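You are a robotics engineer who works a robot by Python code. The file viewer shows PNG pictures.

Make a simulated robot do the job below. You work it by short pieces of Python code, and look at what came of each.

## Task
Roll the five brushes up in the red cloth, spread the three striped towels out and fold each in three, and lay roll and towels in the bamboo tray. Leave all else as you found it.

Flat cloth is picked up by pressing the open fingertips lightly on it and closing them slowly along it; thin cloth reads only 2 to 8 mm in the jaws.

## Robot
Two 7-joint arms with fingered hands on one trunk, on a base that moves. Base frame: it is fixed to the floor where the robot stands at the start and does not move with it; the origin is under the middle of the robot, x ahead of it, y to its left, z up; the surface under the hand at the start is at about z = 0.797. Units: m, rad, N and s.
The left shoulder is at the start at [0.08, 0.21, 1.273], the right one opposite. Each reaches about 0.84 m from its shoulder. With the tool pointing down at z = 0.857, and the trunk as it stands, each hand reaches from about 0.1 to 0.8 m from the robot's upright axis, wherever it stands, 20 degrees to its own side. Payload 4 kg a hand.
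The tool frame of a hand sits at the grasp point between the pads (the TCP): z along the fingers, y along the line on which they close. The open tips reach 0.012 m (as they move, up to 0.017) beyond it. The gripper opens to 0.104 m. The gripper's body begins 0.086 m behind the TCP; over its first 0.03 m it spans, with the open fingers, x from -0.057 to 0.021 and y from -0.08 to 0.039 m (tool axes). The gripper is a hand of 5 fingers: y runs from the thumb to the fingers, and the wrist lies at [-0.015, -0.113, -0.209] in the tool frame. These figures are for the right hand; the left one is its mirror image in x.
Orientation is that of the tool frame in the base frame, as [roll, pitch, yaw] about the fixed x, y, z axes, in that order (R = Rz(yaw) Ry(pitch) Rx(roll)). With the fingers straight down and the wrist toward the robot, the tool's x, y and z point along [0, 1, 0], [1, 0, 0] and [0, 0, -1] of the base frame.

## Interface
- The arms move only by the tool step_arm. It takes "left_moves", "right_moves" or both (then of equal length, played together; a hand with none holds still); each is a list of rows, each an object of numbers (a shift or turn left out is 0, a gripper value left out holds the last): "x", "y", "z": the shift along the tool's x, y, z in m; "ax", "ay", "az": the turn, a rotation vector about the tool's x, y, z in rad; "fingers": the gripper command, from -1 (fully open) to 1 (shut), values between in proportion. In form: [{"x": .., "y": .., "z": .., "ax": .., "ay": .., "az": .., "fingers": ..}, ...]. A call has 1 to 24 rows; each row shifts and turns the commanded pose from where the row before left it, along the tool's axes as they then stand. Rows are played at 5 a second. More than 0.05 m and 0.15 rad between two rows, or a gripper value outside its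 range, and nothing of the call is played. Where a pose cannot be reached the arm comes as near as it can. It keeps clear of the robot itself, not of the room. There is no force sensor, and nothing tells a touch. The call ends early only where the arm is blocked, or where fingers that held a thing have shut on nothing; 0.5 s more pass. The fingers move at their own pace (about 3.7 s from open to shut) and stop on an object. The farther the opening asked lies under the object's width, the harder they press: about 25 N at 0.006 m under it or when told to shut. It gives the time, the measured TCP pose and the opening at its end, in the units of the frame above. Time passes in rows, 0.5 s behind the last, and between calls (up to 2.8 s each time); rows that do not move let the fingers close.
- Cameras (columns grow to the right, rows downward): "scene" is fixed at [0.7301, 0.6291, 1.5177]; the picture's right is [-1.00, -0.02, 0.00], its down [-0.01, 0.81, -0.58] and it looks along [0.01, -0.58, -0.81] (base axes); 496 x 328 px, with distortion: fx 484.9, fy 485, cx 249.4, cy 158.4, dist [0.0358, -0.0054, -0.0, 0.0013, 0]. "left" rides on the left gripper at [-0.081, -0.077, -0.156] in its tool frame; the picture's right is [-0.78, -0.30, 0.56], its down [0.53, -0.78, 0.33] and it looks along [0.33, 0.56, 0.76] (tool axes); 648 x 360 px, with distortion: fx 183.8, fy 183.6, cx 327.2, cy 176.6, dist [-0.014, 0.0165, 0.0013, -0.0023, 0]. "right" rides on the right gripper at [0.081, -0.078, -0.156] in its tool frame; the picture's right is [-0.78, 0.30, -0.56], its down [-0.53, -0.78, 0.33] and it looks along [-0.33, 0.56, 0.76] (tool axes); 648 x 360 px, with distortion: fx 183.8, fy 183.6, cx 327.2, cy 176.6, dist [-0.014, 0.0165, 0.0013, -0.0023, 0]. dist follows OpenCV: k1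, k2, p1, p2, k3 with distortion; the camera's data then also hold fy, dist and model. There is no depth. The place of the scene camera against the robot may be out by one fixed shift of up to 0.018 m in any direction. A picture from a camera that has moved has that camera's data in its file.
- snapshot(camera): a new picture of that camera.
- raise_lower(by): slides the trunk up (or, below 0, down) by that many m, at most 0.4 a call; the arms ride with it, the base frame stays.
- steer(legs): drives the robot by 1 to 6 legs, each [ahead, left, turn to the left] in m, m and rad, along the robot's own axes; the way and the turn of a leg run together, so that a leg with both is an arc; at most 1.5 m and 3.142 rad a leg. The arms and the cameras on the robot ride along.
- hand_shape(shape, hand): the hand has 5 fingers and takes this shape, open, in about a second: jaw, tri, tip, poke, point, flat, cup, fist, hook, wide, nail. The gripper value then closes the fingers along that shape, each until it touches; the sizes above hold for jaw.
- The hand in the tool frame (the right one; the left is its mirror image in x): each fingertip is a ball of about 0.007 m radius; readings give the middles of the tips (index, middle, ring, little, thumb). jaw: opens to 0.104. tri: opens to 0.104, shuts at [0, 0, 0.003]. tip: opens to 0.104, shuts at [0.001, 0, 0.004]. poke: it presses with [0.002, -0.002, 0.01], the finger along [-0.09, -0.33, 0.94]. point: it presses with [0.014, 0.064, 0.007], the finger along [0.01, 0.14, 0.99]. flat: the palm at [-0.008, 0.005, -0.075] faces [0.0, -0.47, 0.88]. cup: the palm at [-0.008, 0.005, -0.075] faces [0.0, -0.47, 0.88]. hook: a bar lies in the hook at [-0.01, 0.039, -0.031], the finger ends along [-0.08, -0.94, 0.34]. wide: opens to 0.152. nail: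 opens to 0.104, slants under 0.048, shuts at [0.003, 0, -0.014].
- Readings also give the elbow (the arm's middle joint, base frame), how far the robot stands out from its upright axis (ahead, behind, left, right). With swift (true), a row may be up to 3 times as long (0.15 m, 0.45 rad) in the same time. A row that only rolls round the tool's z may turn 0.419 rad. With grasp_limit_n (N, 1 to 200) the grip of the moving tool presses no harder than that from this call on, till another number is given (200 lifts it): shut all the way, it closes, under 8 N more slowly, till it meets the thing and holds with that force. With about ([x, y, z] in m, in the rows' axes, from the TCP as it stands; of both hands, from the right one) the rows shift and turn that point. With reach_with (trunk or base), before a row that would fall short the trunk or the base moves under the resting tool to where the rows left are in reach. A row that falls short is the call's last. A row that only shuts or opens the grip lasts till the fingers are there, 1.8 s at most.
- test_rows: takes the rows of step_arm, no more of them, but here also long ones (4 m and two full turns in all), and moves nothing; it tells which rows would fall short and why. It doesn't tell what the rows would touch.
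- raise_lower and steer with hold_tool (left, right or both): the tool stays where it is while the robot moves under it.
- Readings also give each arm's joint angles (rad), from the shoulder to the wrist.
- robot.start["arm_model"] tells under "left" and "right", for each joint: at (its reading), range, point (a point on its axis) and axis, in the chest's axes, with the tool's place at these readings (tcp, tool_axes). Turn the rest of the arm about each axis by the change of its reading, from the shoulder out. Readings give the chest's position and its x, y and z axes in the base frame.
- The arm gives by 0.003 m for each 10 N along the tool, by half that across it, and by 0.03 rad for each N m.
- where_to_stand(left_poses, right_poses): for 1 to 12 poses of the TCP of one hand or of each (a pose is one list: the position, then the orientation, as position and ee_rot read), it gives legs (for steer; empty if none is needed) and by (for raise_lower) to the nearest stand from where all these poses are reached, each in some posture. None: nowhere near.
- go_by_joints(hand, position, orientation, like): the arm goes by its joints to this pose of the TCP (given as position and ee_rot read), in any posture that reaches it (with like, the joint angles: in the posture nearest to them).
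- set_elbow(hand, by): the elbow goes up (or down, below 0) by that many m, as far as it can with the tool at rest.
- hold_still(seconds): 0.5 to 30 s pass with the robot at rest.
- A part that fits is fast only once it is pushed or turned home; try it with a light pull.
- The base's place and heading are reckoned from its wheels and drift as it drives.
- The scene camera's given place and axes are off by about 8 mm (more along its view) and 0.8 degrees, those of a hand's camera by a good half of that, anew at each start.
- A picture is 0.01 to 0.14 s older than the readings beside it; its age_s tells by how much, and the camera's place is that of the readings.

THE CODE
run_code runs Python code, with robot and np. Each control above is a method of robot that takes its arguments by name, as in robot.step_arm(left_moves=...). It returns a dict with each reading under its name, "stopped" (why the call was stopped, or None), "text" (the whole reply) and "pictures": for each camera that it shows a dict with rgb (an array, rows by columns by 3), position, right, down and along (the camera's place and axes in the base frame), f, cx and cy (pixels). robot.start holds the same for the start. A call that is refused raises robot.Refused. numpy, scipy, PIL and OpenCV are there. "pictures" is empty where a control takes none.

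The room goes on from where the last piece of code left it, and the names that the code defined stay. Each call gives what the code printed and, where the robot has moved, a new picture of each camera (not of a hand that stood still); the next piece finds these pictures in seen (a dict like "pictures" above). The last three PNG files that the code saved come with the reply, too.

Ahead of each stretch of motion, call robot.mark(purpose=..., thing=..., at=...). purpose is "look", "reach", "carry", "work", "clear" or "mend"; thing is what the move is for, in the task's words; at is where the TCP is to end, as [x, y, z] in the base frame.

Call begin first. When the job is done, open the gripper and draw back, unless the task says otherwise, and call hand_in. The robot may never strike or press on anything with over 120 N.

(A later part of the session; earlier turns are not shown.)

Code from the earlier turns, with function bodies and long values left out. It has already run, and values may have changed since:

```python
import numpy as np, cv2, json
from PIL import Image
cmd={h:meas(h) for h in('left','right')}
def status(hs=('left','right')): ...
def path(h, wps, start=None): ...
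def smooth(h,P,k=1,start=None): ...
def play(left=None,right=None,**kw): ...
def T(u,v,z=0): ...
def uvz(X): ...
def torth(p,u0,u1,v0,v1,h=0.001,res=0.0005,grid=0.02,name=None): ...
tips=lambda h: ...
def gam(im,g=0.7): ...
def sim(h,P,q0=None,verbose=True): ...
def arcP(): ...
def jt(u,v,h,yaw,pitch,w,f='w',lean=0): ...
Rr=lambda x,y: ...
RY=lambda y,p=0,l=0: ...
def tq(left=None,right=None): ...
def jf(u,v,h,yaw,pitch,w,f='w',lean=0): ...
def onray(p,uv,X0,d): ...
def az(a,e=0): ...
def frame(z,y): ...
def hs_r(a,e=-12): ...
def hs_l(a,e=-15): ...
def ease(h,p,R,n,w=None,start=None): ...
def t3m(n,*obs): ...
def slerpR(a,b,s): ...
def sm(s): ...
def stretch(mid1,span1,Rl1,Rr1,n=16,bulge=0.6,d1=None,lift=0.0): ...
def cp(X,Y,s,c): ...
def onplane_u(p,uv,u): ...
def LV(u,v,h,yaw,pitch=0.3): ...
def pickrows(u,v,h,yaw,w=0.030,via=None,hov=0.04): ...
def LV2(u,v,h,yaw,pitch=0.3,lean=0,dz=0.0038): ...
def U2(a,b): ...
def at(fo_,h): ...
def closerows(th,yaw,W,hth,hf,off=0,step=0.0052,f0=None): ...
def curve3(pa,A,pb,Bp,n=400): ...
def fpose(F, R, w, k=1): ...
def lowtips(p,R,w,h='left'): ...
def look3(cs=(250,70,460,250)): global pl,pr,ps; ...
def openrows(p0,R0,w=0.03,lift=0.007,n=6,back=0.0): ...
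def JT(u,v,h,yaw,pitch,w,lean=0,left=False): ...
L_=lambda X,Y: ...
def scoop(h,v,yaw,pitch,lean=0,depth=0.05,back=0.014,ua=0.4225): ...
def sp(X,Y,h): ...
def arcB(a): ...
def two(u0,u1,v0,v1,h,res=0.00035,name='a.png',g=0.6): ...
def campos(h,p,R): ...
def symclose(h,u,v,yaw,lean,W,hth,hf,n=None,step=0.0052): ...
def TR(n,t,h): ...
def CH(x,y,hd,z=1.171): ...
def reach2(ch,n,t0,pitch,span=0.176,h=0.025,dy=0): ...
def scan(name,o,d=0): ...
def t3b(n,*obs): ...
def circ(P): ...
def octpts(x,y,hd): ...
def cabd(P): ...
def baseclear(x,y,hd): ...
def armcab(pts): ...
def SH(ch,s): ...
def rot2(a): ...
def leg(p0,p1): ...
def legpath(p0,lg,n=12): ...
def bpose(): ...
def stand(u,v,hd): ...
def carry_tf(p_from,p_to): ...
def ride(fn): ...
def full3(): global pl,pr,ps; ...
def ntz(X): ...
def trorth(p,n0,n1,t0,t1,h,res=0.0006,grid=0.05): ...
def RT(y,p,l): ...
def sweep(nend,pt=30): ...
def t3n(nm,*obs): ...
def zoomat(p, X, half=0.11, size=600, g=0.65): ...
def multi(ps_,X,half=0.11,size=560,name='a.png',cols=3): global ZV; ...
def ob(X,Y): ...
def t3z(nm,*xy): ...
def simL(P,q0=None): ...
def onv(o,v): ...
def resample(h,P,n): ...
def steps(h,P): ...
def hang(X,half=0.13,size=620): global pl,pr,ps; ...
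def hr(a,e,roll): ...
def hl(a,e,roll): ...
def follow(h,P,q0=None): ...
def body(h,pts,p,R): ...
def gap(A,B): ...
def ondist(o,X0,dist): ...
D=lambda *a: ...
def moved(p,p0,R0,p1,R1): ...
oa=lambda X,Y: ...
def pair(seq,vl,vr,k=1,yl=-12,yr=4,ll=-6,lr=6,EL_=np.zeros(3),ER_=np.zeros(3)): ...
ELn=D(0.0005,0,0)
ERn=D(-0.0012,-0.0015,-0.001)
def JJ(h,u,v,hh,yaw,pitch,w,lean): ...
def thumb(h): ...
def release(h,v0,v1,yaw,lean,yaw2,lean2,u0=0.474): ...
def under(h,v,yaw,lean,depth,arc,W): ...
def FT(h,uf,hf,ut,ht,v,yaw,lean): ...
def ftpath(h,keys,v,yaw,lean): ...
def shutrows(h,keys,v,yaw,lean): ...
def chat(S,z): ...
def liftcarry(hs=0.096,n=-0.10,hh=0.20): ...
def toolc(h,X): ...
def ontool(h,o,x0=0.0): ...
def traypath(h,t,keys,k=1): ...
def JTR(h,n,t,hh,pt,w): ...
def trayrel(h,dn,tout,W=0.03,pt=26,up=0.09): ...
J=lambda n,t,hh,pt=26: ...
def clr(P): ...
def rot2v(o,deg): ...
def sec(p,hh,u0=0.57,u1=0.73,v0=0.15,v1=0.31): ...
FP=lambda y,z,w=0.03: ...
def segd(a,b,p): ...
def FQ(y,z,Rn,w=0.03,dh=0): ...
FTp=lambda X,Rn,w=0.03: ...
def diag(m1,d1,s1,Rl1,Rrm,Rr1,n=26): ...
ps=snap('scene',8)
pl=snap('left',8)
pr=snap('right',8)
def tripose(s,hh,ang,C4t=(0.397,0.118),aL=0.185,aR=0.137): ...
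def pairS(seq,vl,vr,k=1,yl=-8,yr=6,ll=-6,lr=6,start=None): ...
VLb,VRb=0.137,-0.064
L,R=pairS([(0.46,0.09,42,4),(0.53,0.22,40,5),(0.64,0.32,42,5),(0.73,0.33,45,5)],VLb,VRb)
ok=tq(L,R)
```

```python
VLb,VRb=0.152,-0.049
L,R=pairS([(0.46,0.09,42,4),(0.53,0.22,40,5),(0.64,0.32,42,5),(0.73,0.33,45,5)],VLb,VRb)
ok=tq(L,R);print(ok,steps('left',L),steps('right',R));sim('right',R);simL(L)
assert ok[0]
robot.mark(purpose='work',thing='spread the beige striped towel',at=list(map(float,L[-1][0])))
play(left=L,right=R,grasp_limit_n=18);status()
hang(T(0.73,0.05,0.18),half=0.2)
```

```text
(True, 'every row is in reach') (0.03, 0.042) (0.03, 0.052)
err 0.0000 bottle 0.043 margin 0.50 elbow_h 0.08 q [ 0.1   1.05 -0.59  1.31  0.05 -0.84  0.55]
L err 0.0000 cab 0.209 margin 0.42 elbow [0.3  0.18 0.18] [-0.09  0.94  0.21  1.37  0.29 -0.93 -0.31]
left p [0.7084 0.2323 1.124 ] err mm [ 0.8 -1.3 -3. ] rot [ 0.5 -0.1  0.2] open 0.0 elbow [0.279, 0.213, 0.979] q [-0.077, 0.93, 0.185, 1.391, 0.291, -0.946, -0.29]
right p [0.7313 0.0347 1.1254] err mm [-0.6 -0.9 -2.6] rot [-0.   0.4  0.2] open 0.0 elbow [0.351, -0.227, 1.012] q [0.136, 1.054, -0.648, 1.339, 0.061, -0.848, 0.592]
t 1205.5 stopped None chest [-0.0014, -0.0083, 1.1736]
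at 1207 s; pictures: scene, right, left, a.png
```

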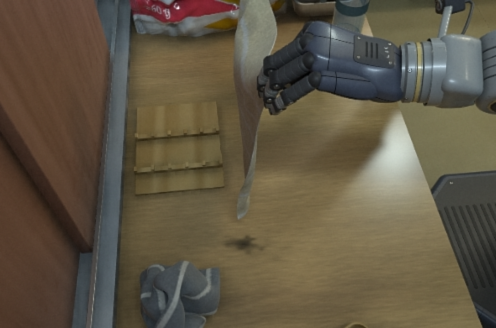

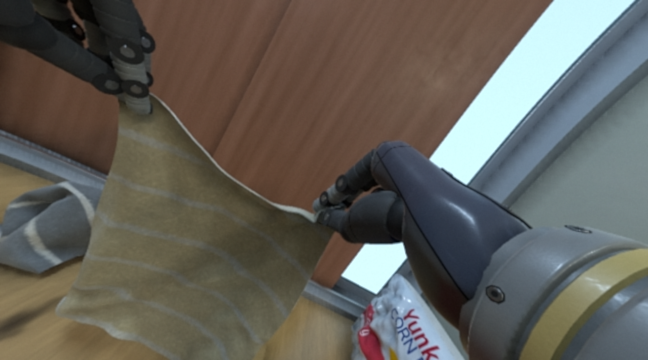

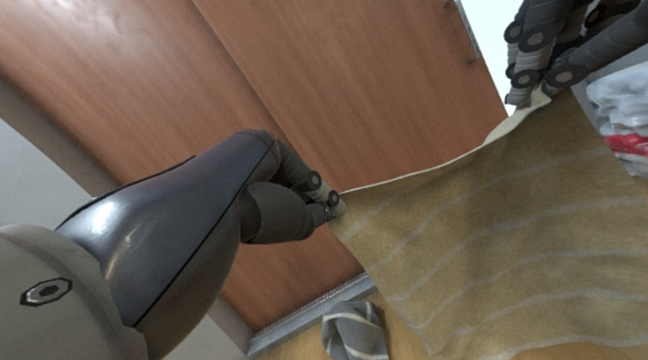

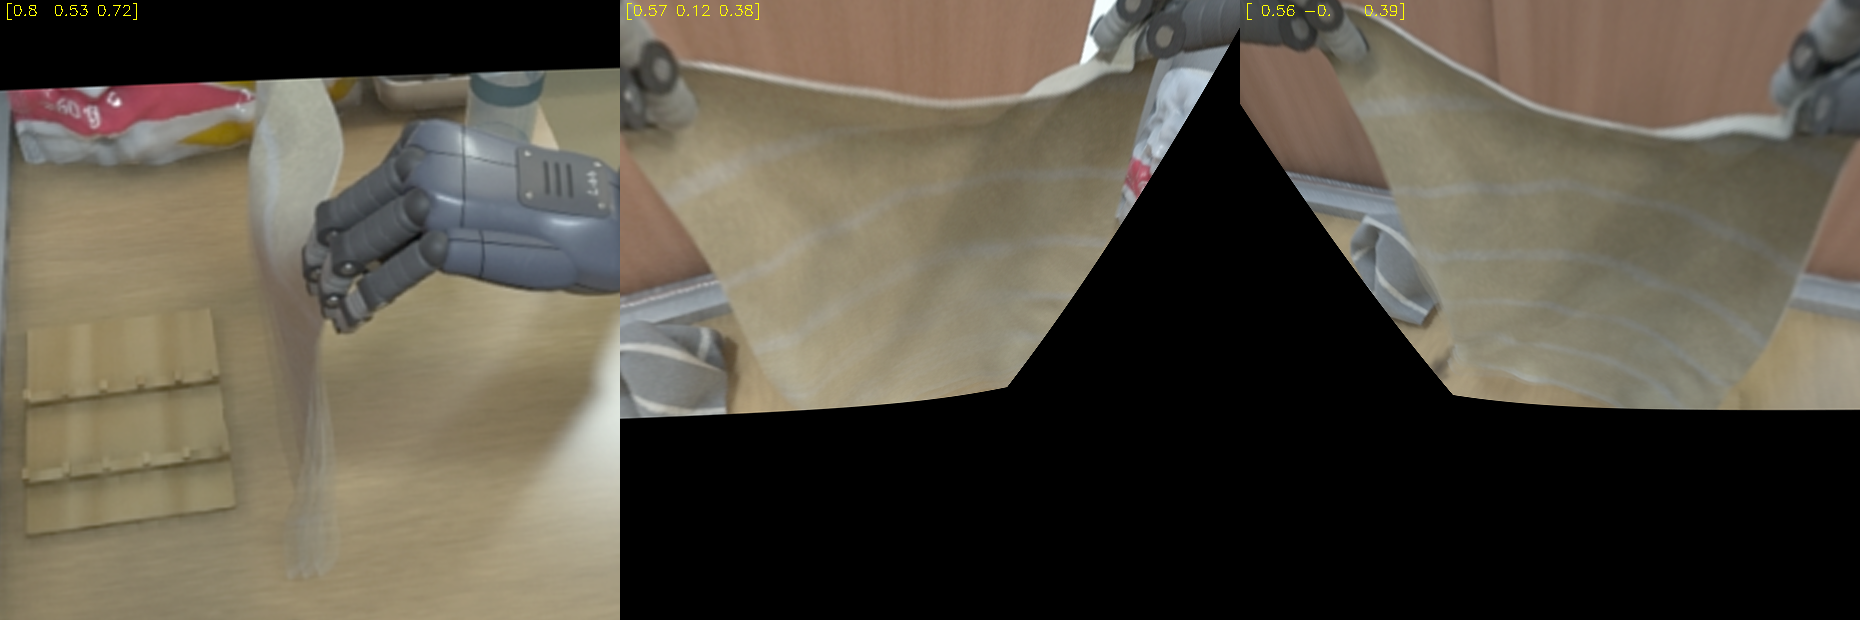

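```python
VLb,VRb=0.153,-0.052
L,R=pairS([(0.712,0.28,45,3),(0.66,0.222,45,3),(0.595,0.158,46,4),(0.53,0.095,47,4),(0.472,0.045,48,3),(0.446,0.026,49,2),(0.430,0.018,50,2)],VLb,VRb)
ok=tq(L,R);print(ok,steps('left',L),steps('right',R));sim('right',R);simL(L)
assert ok[0]
robot.mark(purpose='work',thing='spread the beige striped towel',at=list(map(float,L[-1][0])))
play(left=L,right=R,grasp_limit_n=18);status()
look3((200,60,470,270));torth(ps,0.40,0.80,-0.14,0.24,res=0.0005,grid=0.05,name='a.png');None
```

```text
(True, 'every row is in reach') (0.026, 0.009) (0.026, 0.009)
err 0.0000 bottle 0.040 margin 0.52 elbow_h 0.08 q [ 0.64 -0.63 -0.65  1.75 -0.88  0.31  0.54]
L err 0.0001 cab 0.212 margin 0.65 elbow [-0.08  0.17  0.12] [ 0.17 -0.5  -0.01  1.81  2.05 -0.44 -2.04]
left p [0.4076 0.201  0.8144] err mm [-1.8  0.4 -0.6] rot [0.5 0.  0.1] open 0.0 elbow [-0.109, 0.174, 0.921] q [0.099, -0.51, 0.026, 1.82, 2.08, -0.398, -2.059]
right p [0.4322 0.001  0.8143] err mm [-1.9  2.4 -1.7] rot [0.1 0.1 0.3] open 0.0 elbow [-0.07, -0.154, 0.93] q [0.492, -0.574, -0.618, 1.745, -0.51, 0.244, 0.241]
t 1214.6 stopped None chest [-0.0046, -0.0083, 1.1727]
at 1215 s; pictures: scene, right, left, b.png, c.png, a.png
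```

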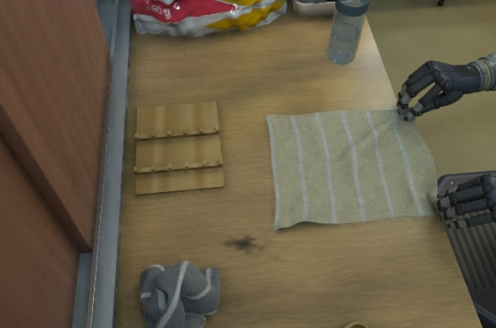

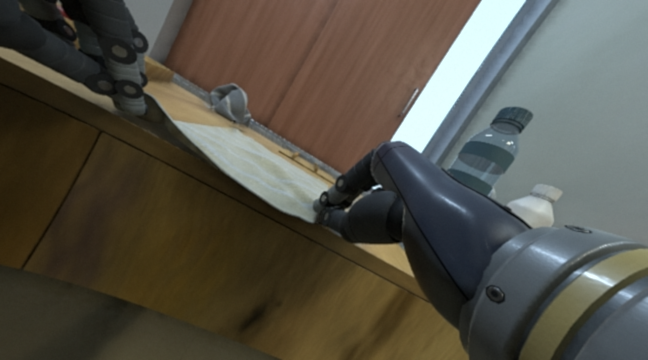

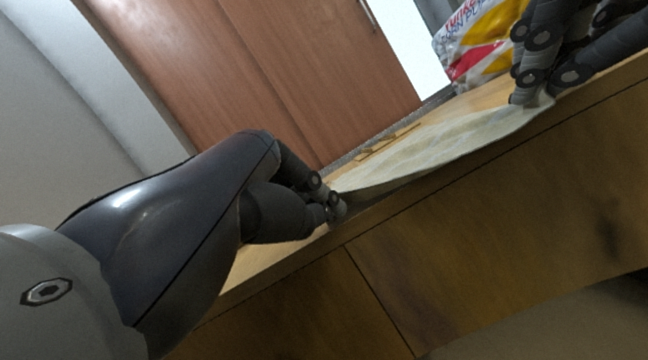

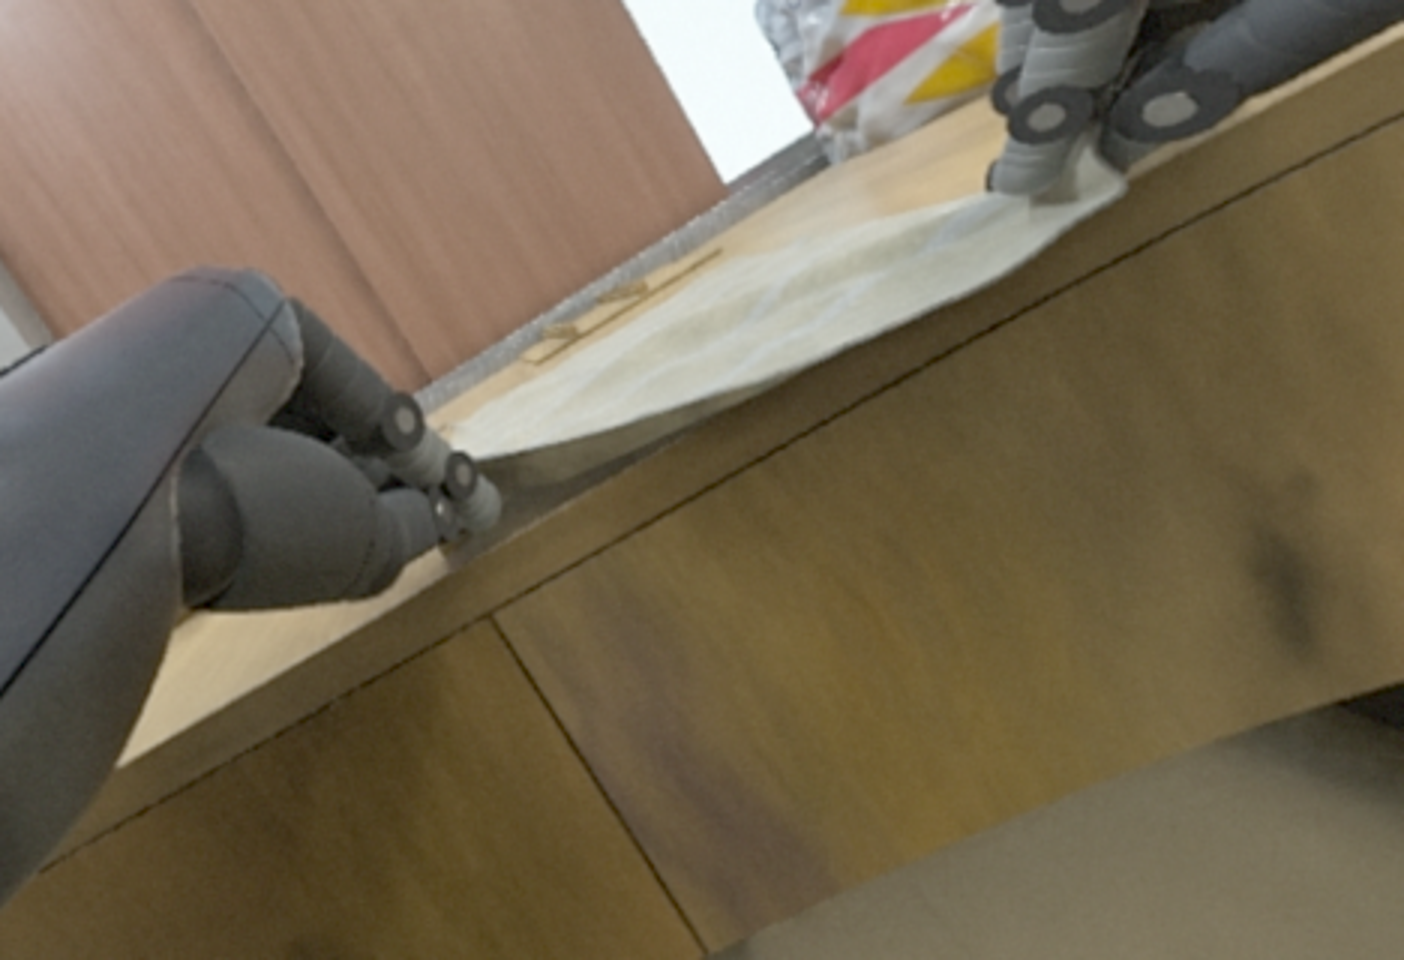

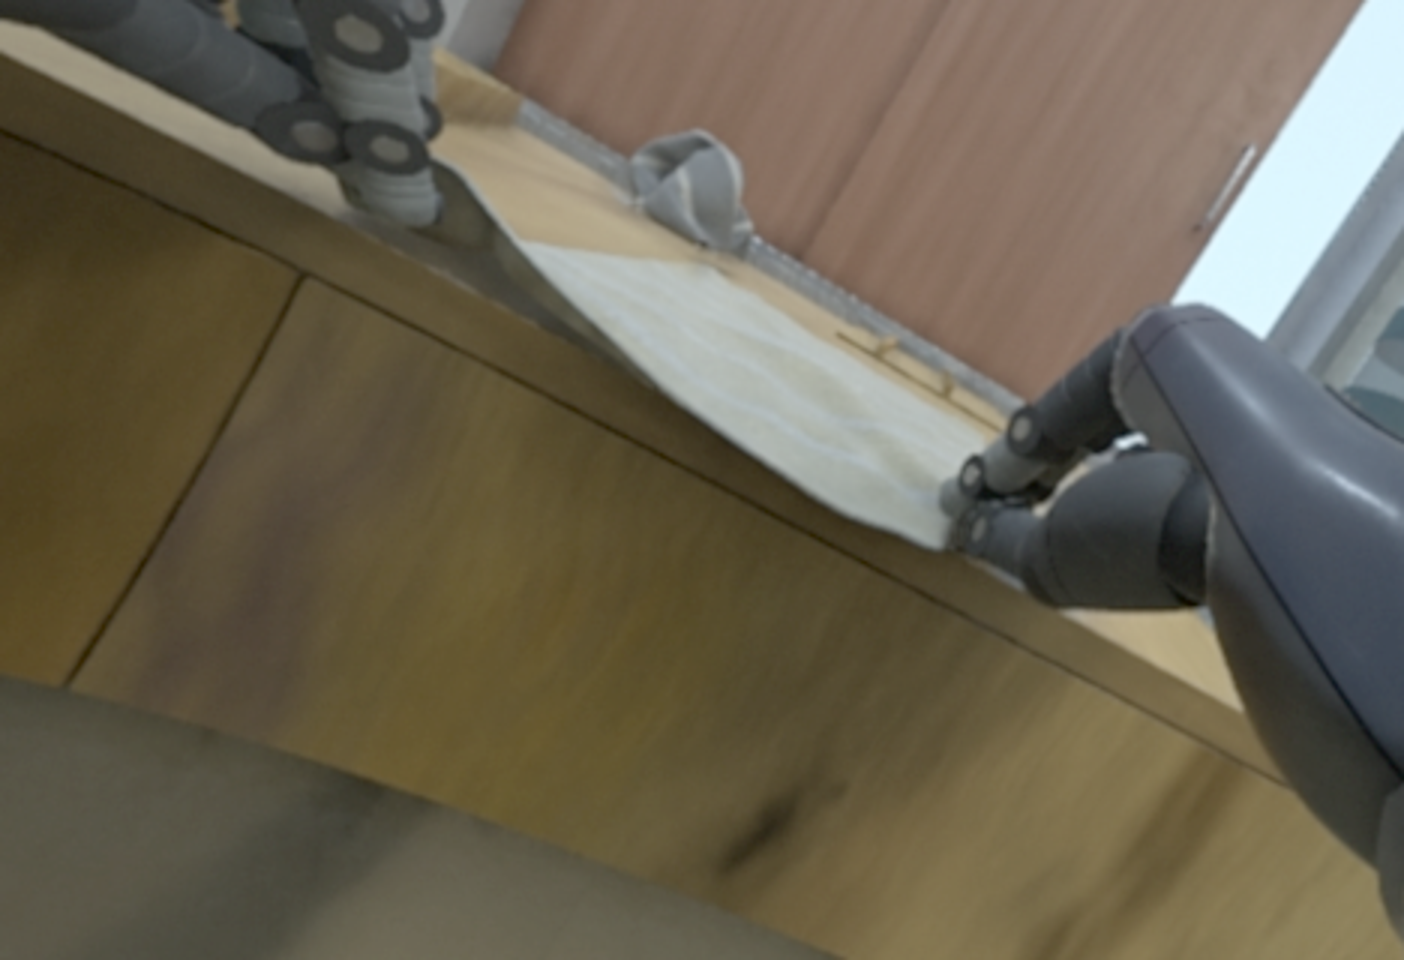

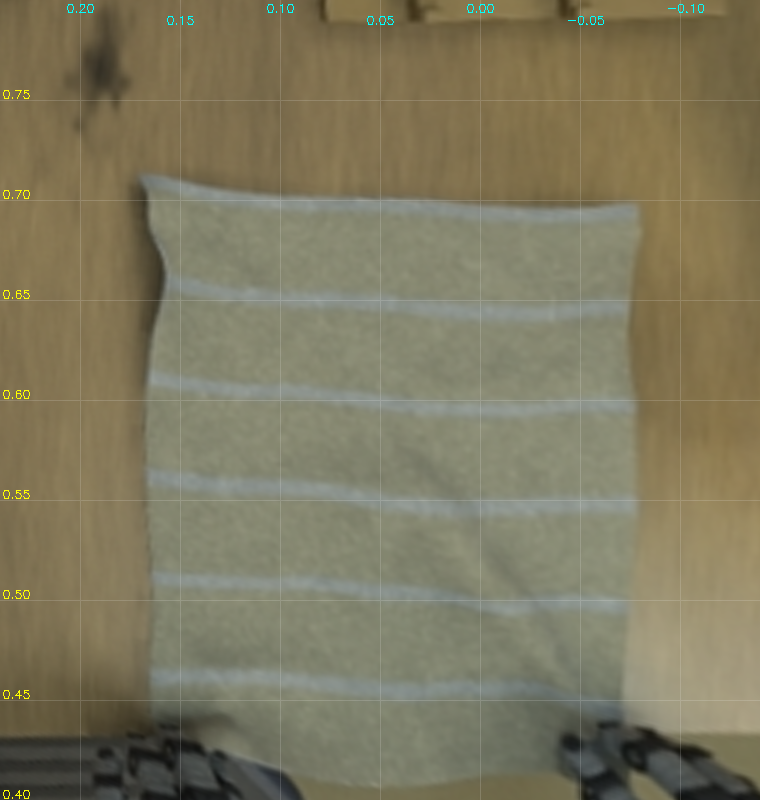

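```python
def pairO(seq,vl,vr,k=1,yl=-8,yr=6,ll=-6,lr=6,start=None):
    # rows: u,h,pitch,rows,du_left,dh_left
    st=start or (None,None)
    L=path('left',[(T(s[0]+s[4],vl,s[1]+s[5])-ELn,RY(yl,s[2],ll),None,s[3]) for s in seq],start=st[0]);R=path('right',[(T(s[0],vr,s[1])-ERn,RY(yr,s[2],lr),None,s[3]) for s in seq],start=st[1])
    return smooth('left',L,k,start=st[0]),smooth('right',R,k,start=st[1])
sA=[(0.418,0.05,44,2,-0.008,0.002),(0.405,0.12,34,4,-0.007,0.005),(0.403,0.205,24,5,-0.003,0.009)]
sB=[(0.425,0.197,21,2,0,0.009),(0.458,0.172,18,3,0.002,0.009),(0.488,0.144,15,3,0.003,0.009),(0.516,0.115,13,3,0.003,0.009)]
L,R=pairO(sA,VLb,VRb);L2,R2=pairO(sB,VLb,VRb,start=(L[-1],R[-1]))
print(tq(L,R),steps('left',L),steps('right',R));sim('right',R);simL(L)
print(tq(L+L2,R+R2));sim('right',R+R2);simL(L+L2)
```

```text
(True, 'every row is in reach') (0.02, 0.052) (0.018, 0.052)
err 0.0001 bottle 0.183 margin 0.20 elbow_h 0.08 q [ 0.23  0.39 -0.96  2.37 -0.25 -1.68  0.61]
L err 0.0001 cab 0.212 margin 0.06 elbow [0.11 0.22 0.08] [ 0.34  0.19 -0.26  2.51  0.31 -1.63  0.01]
(True, 'every row is in reach')
err 0.0001 bottle 0.107 margin 0.20 elbow_h 0.08 q [ 0.28  0.5  -0.82  1.86  0.04 -1.38  0.57]
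L err 0.0001 cab 0.212 margin 0.06 elbow [0.15 0.23 0.09] [ 0.28  0.36 -0.29  1.94  0.27 -1.41  0.  ]
at 1215 s; pictures: scene
```

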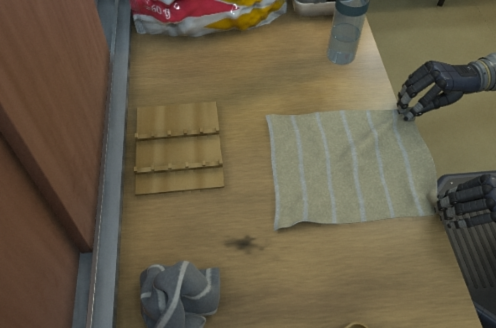

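```python
robot.mark(purpose='work',thing='fold the beige striped towel in three',at=list(map(float,L[-1][0])))
play(left=L,right=R,grasp_limit_n=18);status()
look3((280,0,496,260));torth(ps,0.38,0.62,-0.14,0.24,res=0.0005,grid=0.02,name='b.png');None
```

```text
left p [0.3802 0.1973 1.009 ] err mm [ 0.6  0.1 -2. ] rot [ 0.3 -0.2 -0.1] open 0.0 elbow [0.081, 0.223, 0.874] q [0.237, 0.178, -0.147, 2.517, 0.298, -1.641, -0.005]
right p [ 0.4076 -0.0035  1.0006] err mm [ 0.3  0.9 -2.4] rot [-0.   0.5  0. ] open 0.0 elbow [0.209, -0.253, 0.897] q [0.346, 0.435, -1.098, 2.381, -0.215, -1.681, 0.684]
t 1218.1 stopped None chest [-0.0032, -0.0084, 1.1728]
at 1218 s; pictures: scene, right, left, a.png, c.png, b.png
```

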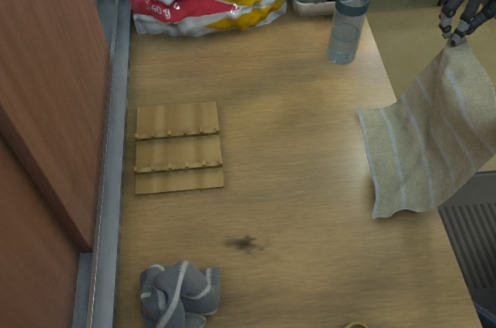

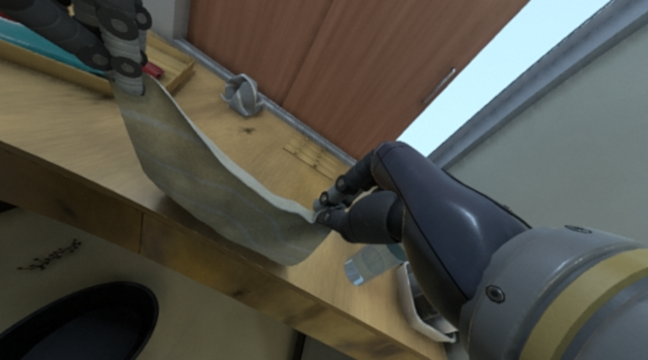

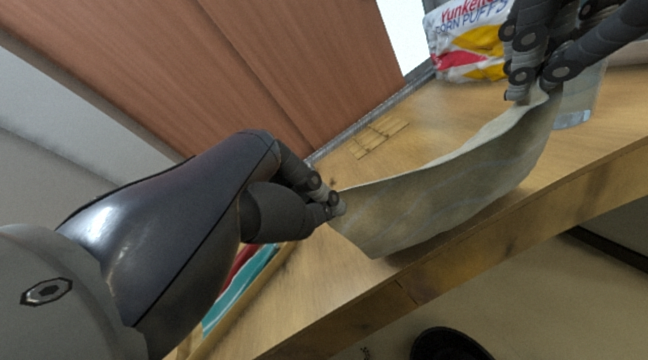

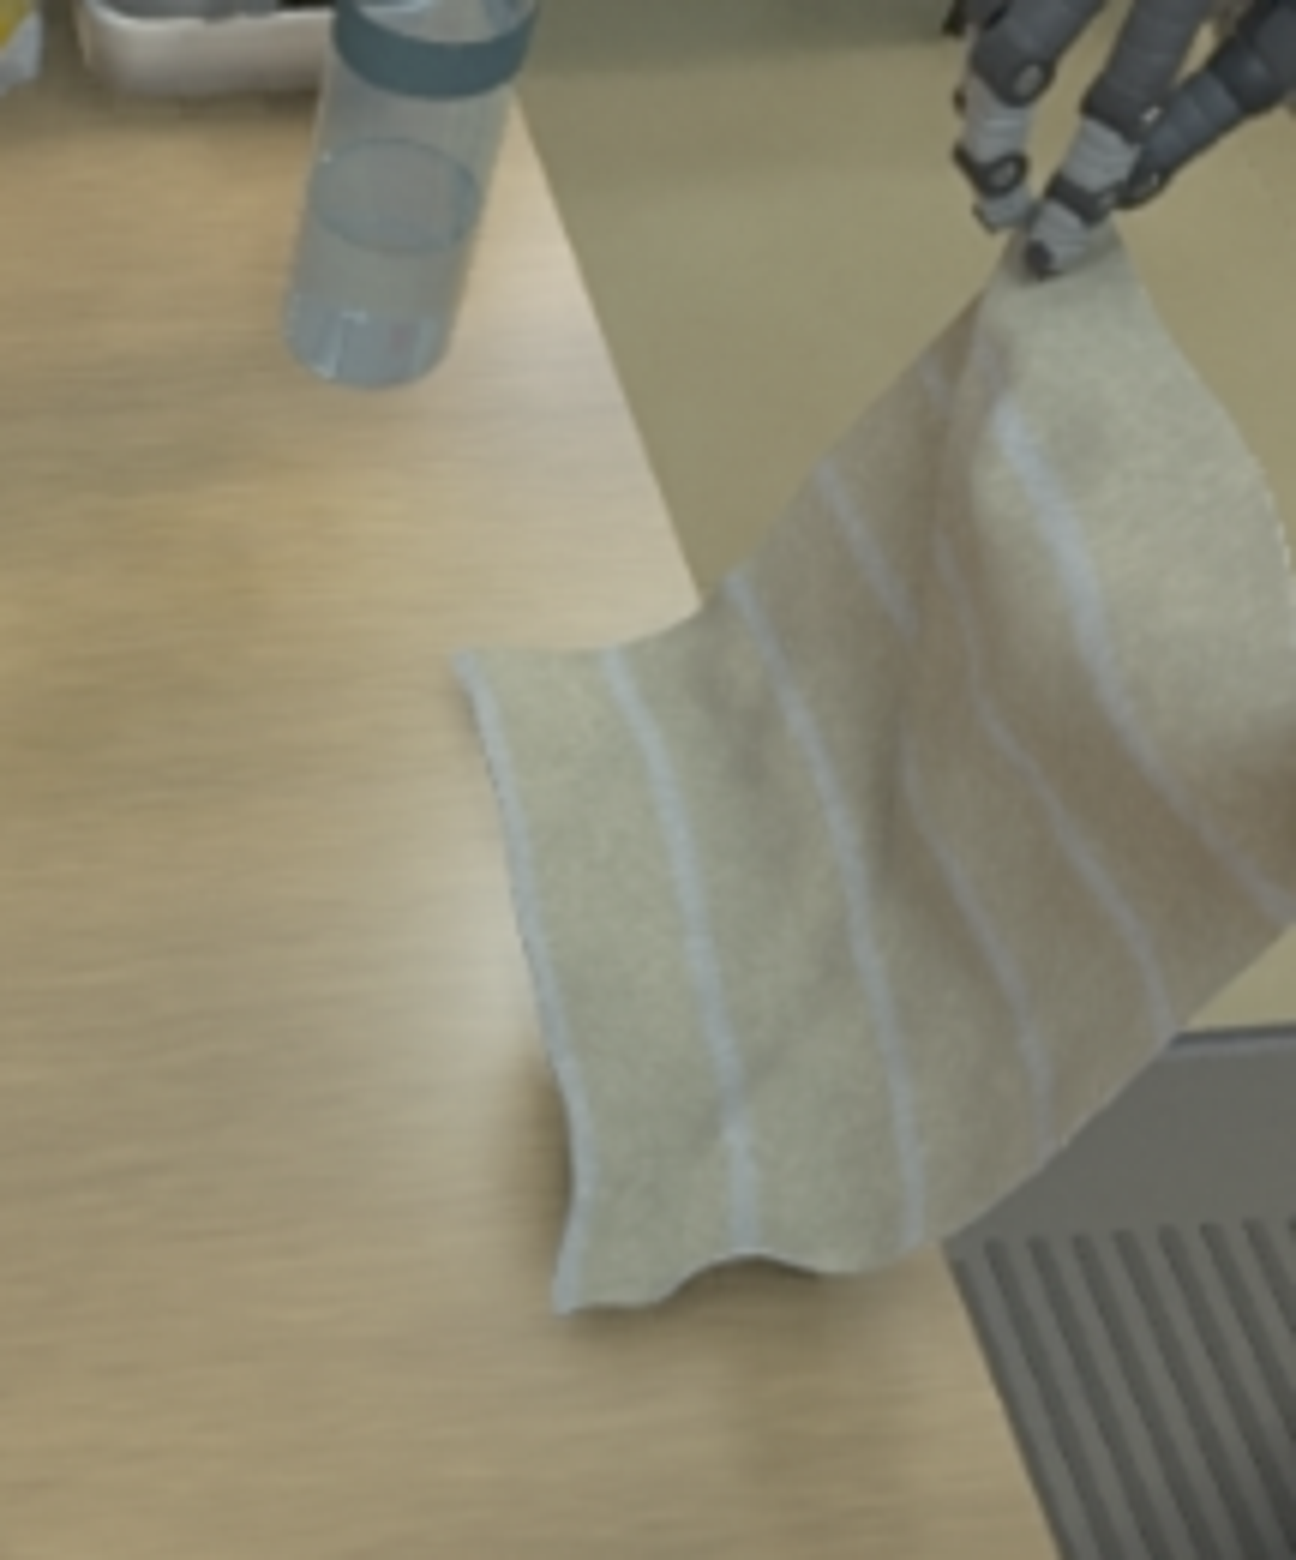

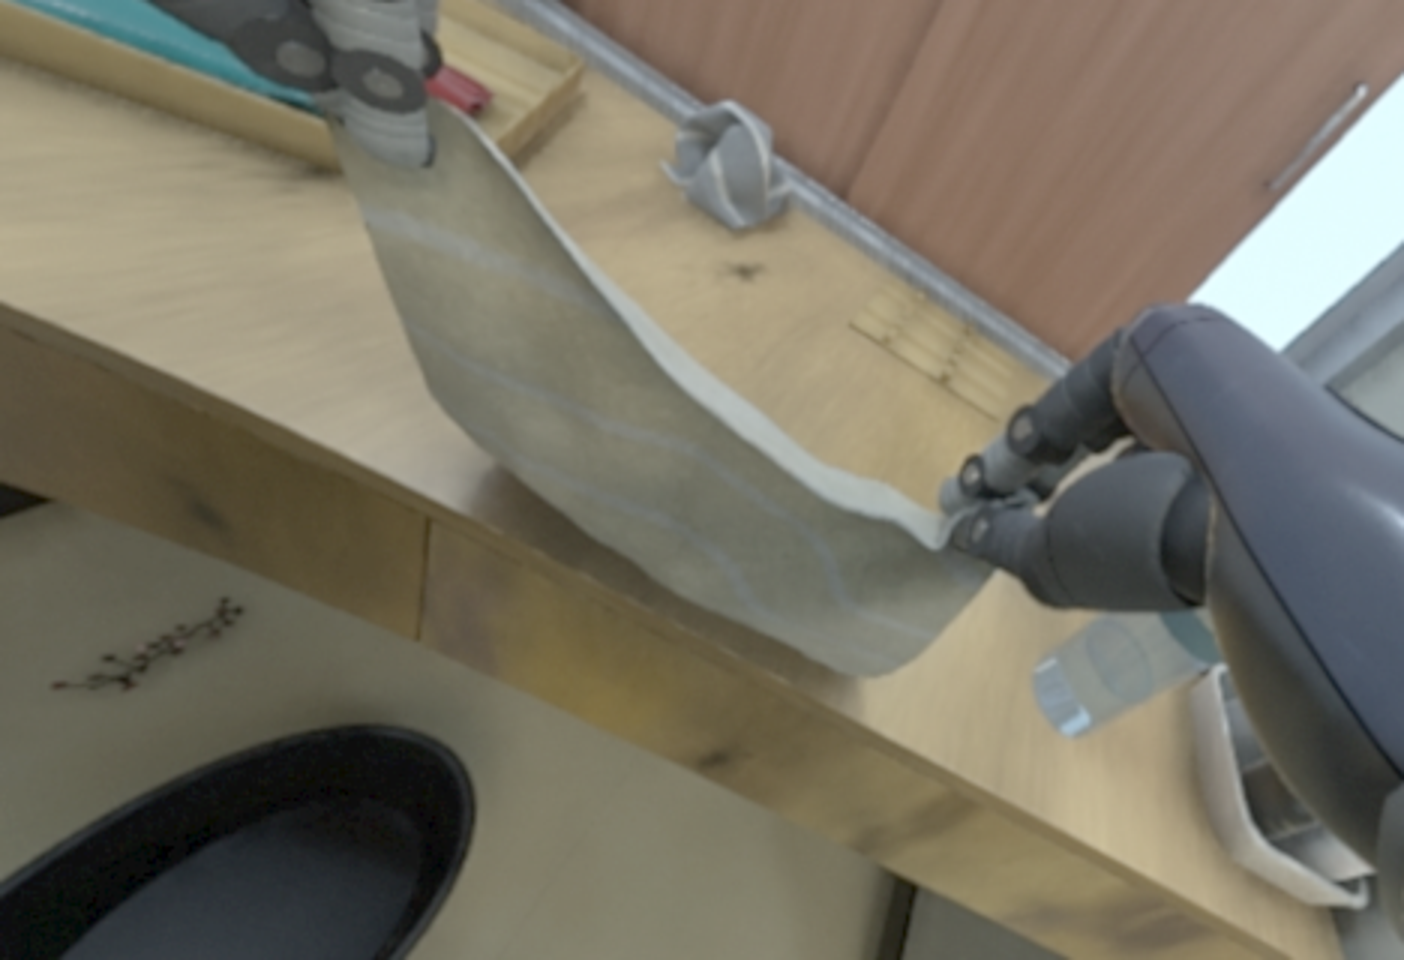

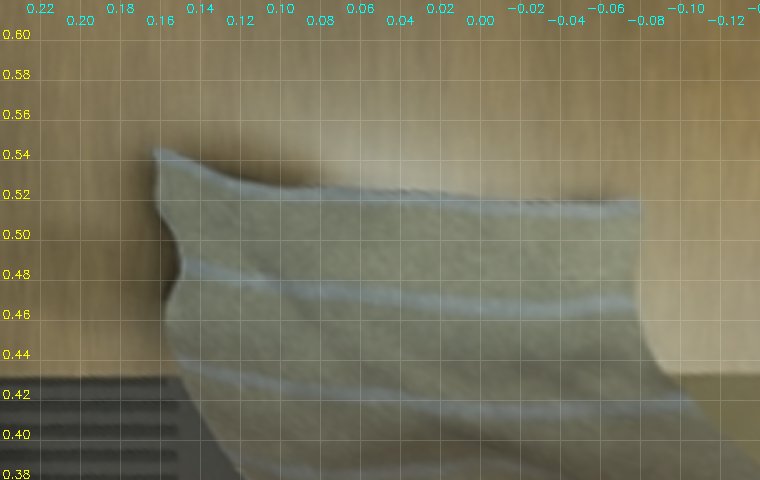

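```python
sB=[(0.403,0.215,23,1,-0.003,0.016),(0.404,0.215,23,1,-0.003,0.016),(0.410,0.203,22,1,-0.002,0.012),(0.427,0.195,21,2,0,0.009),(0.458,0.172,18,3,0.002,0.009),(0.488,0.144,15,3,0.003,0.009),(0.514,0.116,14,3,0.003,0.009)]
L,R=pairO(sB,VLb,VRb,k=0);ok=tq(L,R);print(ok,steps('left',L),steps('right',R));sim('right',R);simL(L);assert ok[0]
robot.mark(purpose='work',thing='fold the beige striped towel in three',at=list(map(float,L[-1][0])))
play(left=L,right=R,grasp_limit_n=18);status()
look3((300,40,496,260))
```

```text
(True, 'every row is in reach') (0.017, 0.017) (0.014, 0.017)
err 0.0000 bottle 0.108 margin 0.20 elbow_h 0.11 q [ 0.37  0.53 -0.95  1.88  0.05 -1.37  0.63]
L err 0.0000 cab 0.212 margin 0.06 elbow [0.15 0.22 0.09] [ 0.19  0.33 -0.18  1.96  0.25 -1.41 -0.04]
left p [0.4958 0.2107 0.921 ] err mm [-0.1  0.2 -1. ] rot [0.6 0.1 0.1] open 0.0 elbow [0.125, 0.235, 0.883] q [0.187, 0.33, -0.176, 1.969, 0.246, -1.419, -0.037]
right p [0.5162 0.0103 0.9121] err mm [-1.4  2.2 -1.9] rot [0.1 0.8 0.1] open 0.0 elbow [0.227, -0.26, 0.906] q [0.374, 0.515, -0.951, 1.895, 0.049, -1.365, 0.632]
t 1222.1 stopped None chest [-0.0026, -0.0083, 1.1731]
at 1222 s; pictures: scene, right, left, a.png, b.png, c.png
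```

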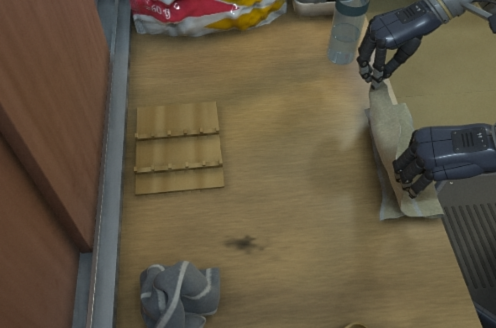

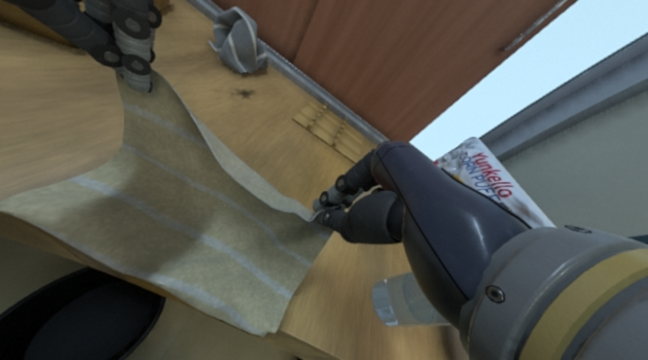

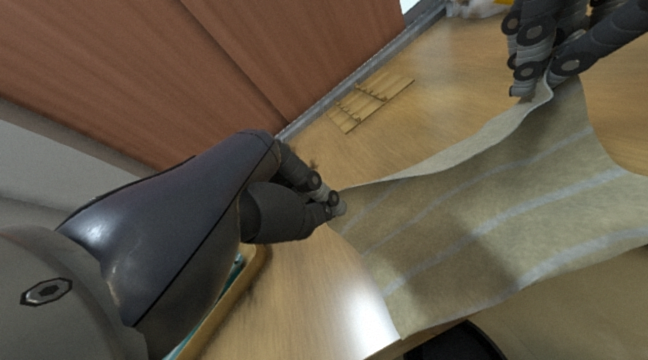

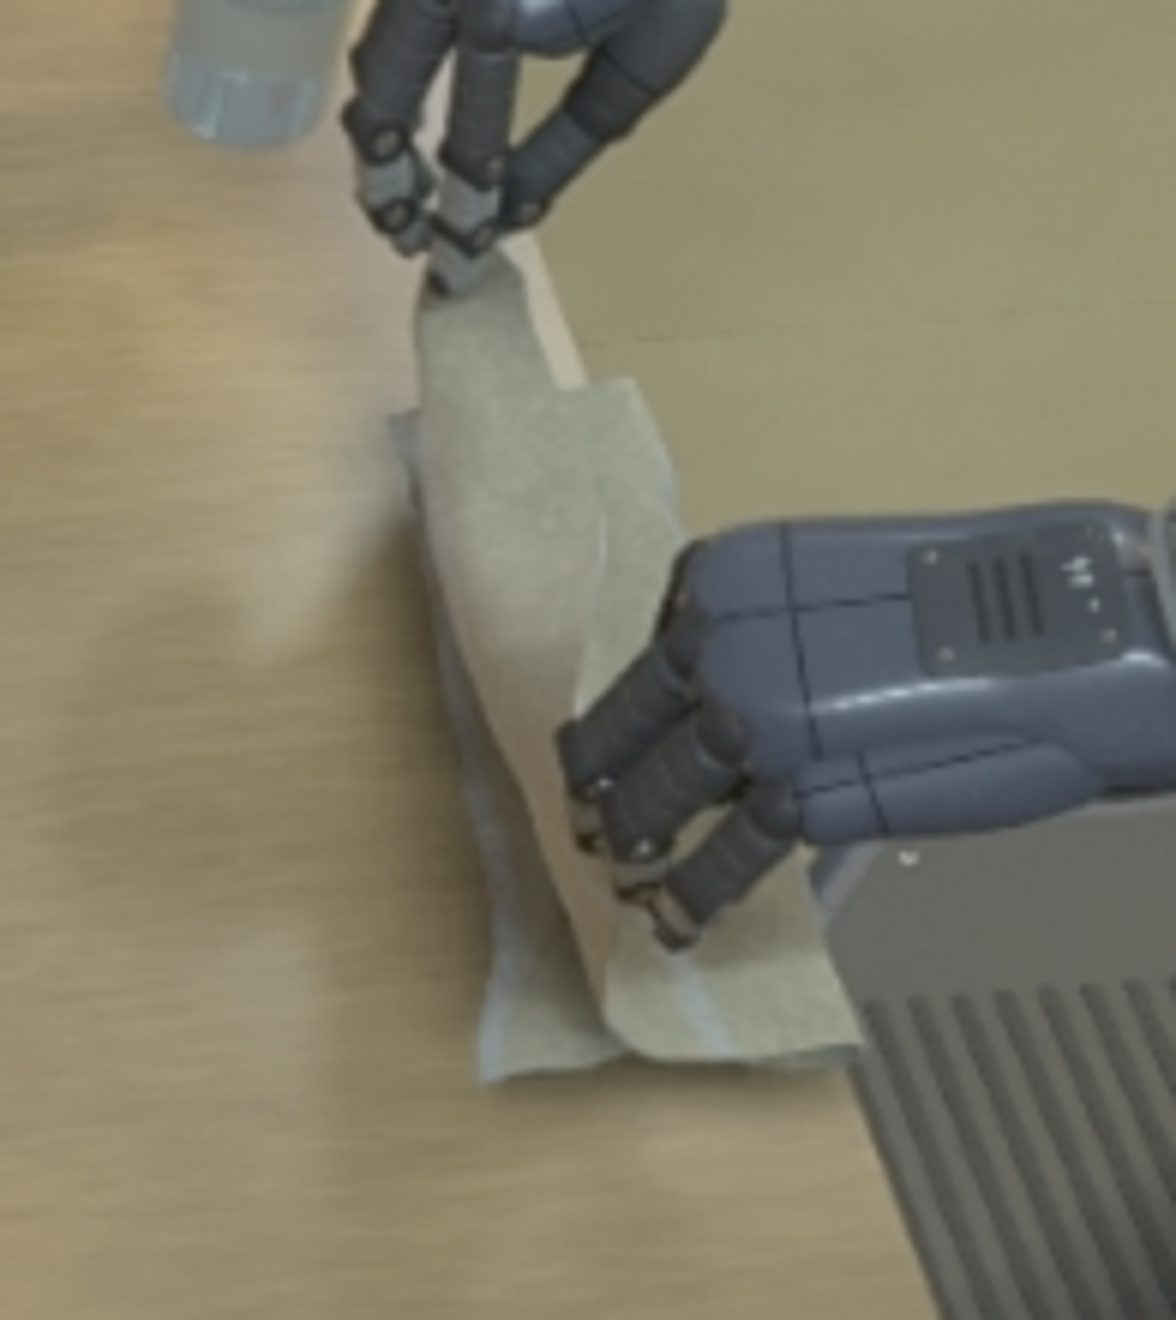

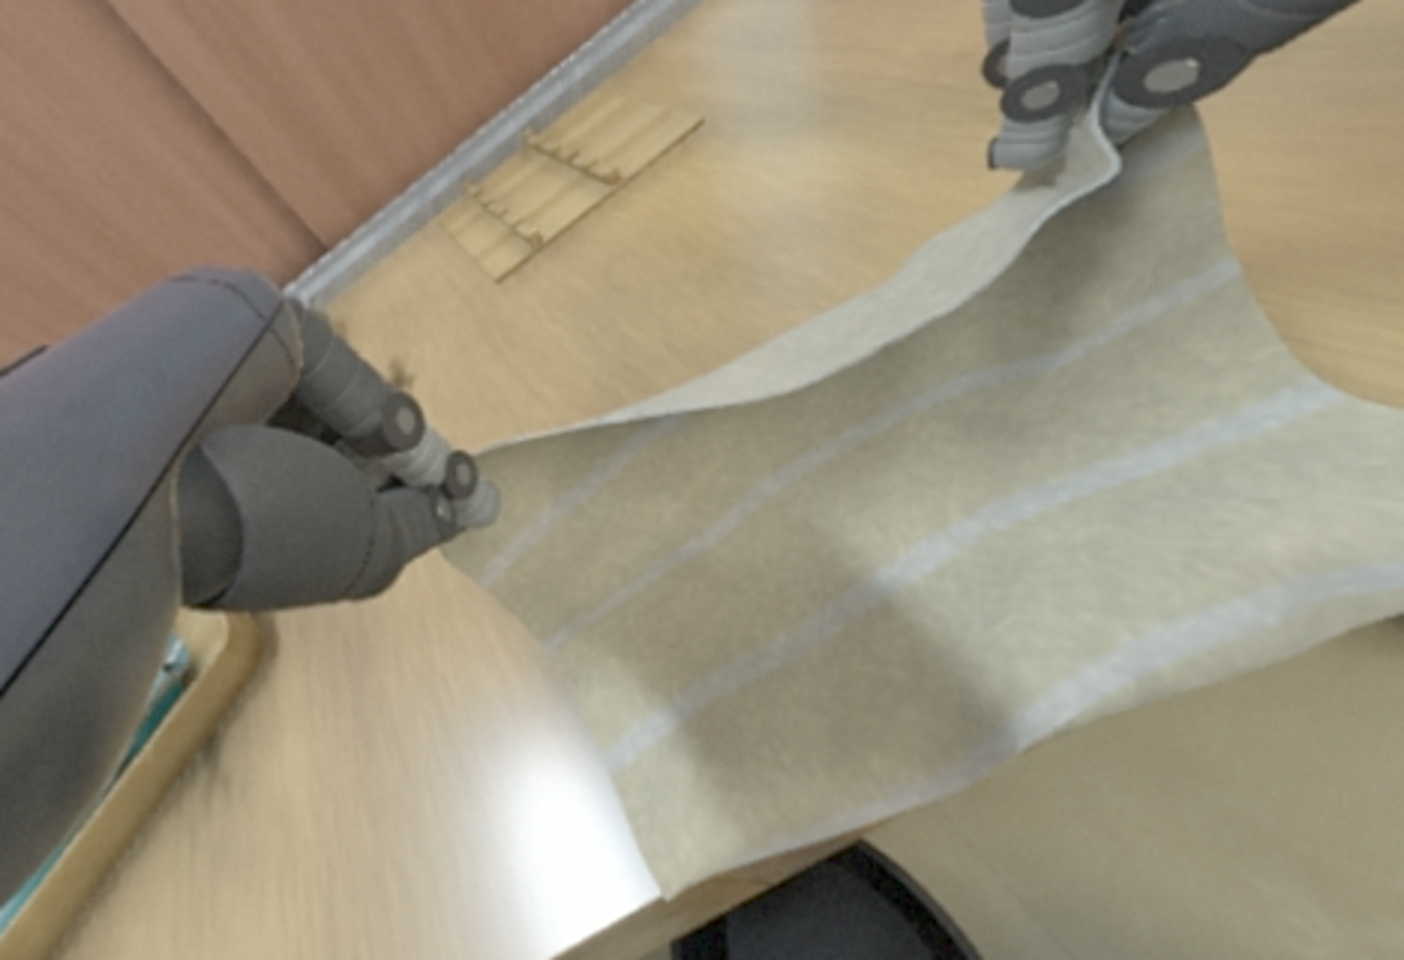

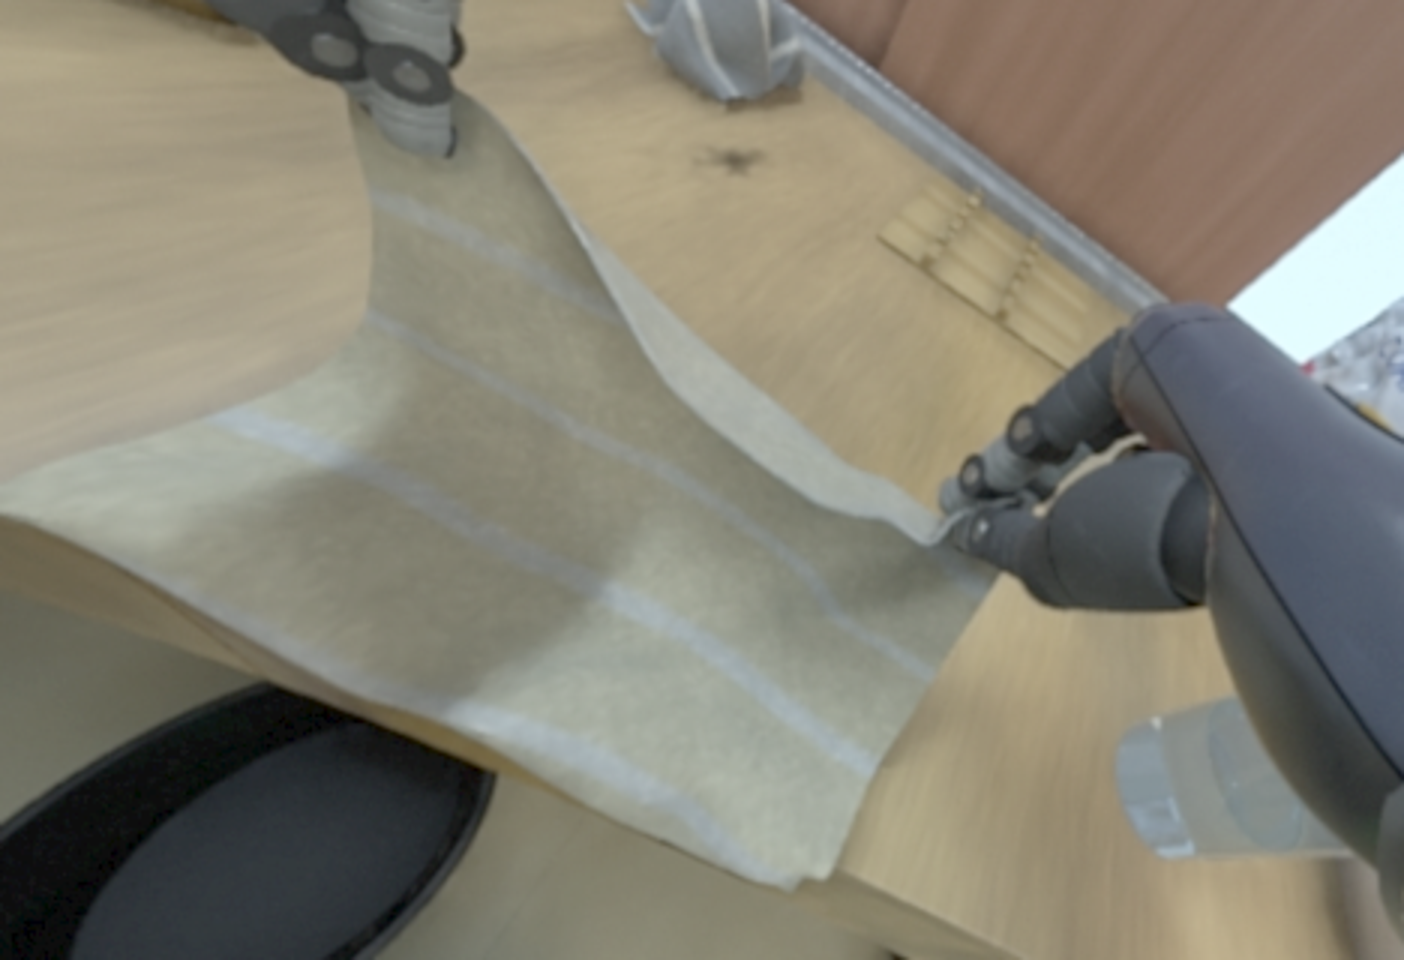

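```python
ims=[gam(torth(p,0.38,0.57,-0.12,0.21,h=0.008,res=0.0004,grid=0.02),0.7) for p in(ps,pl,pr)]
Image.fromarray(np.vstack(ims)).save('a.png')
```

```text
at 1222 s; pictures: a.png
```

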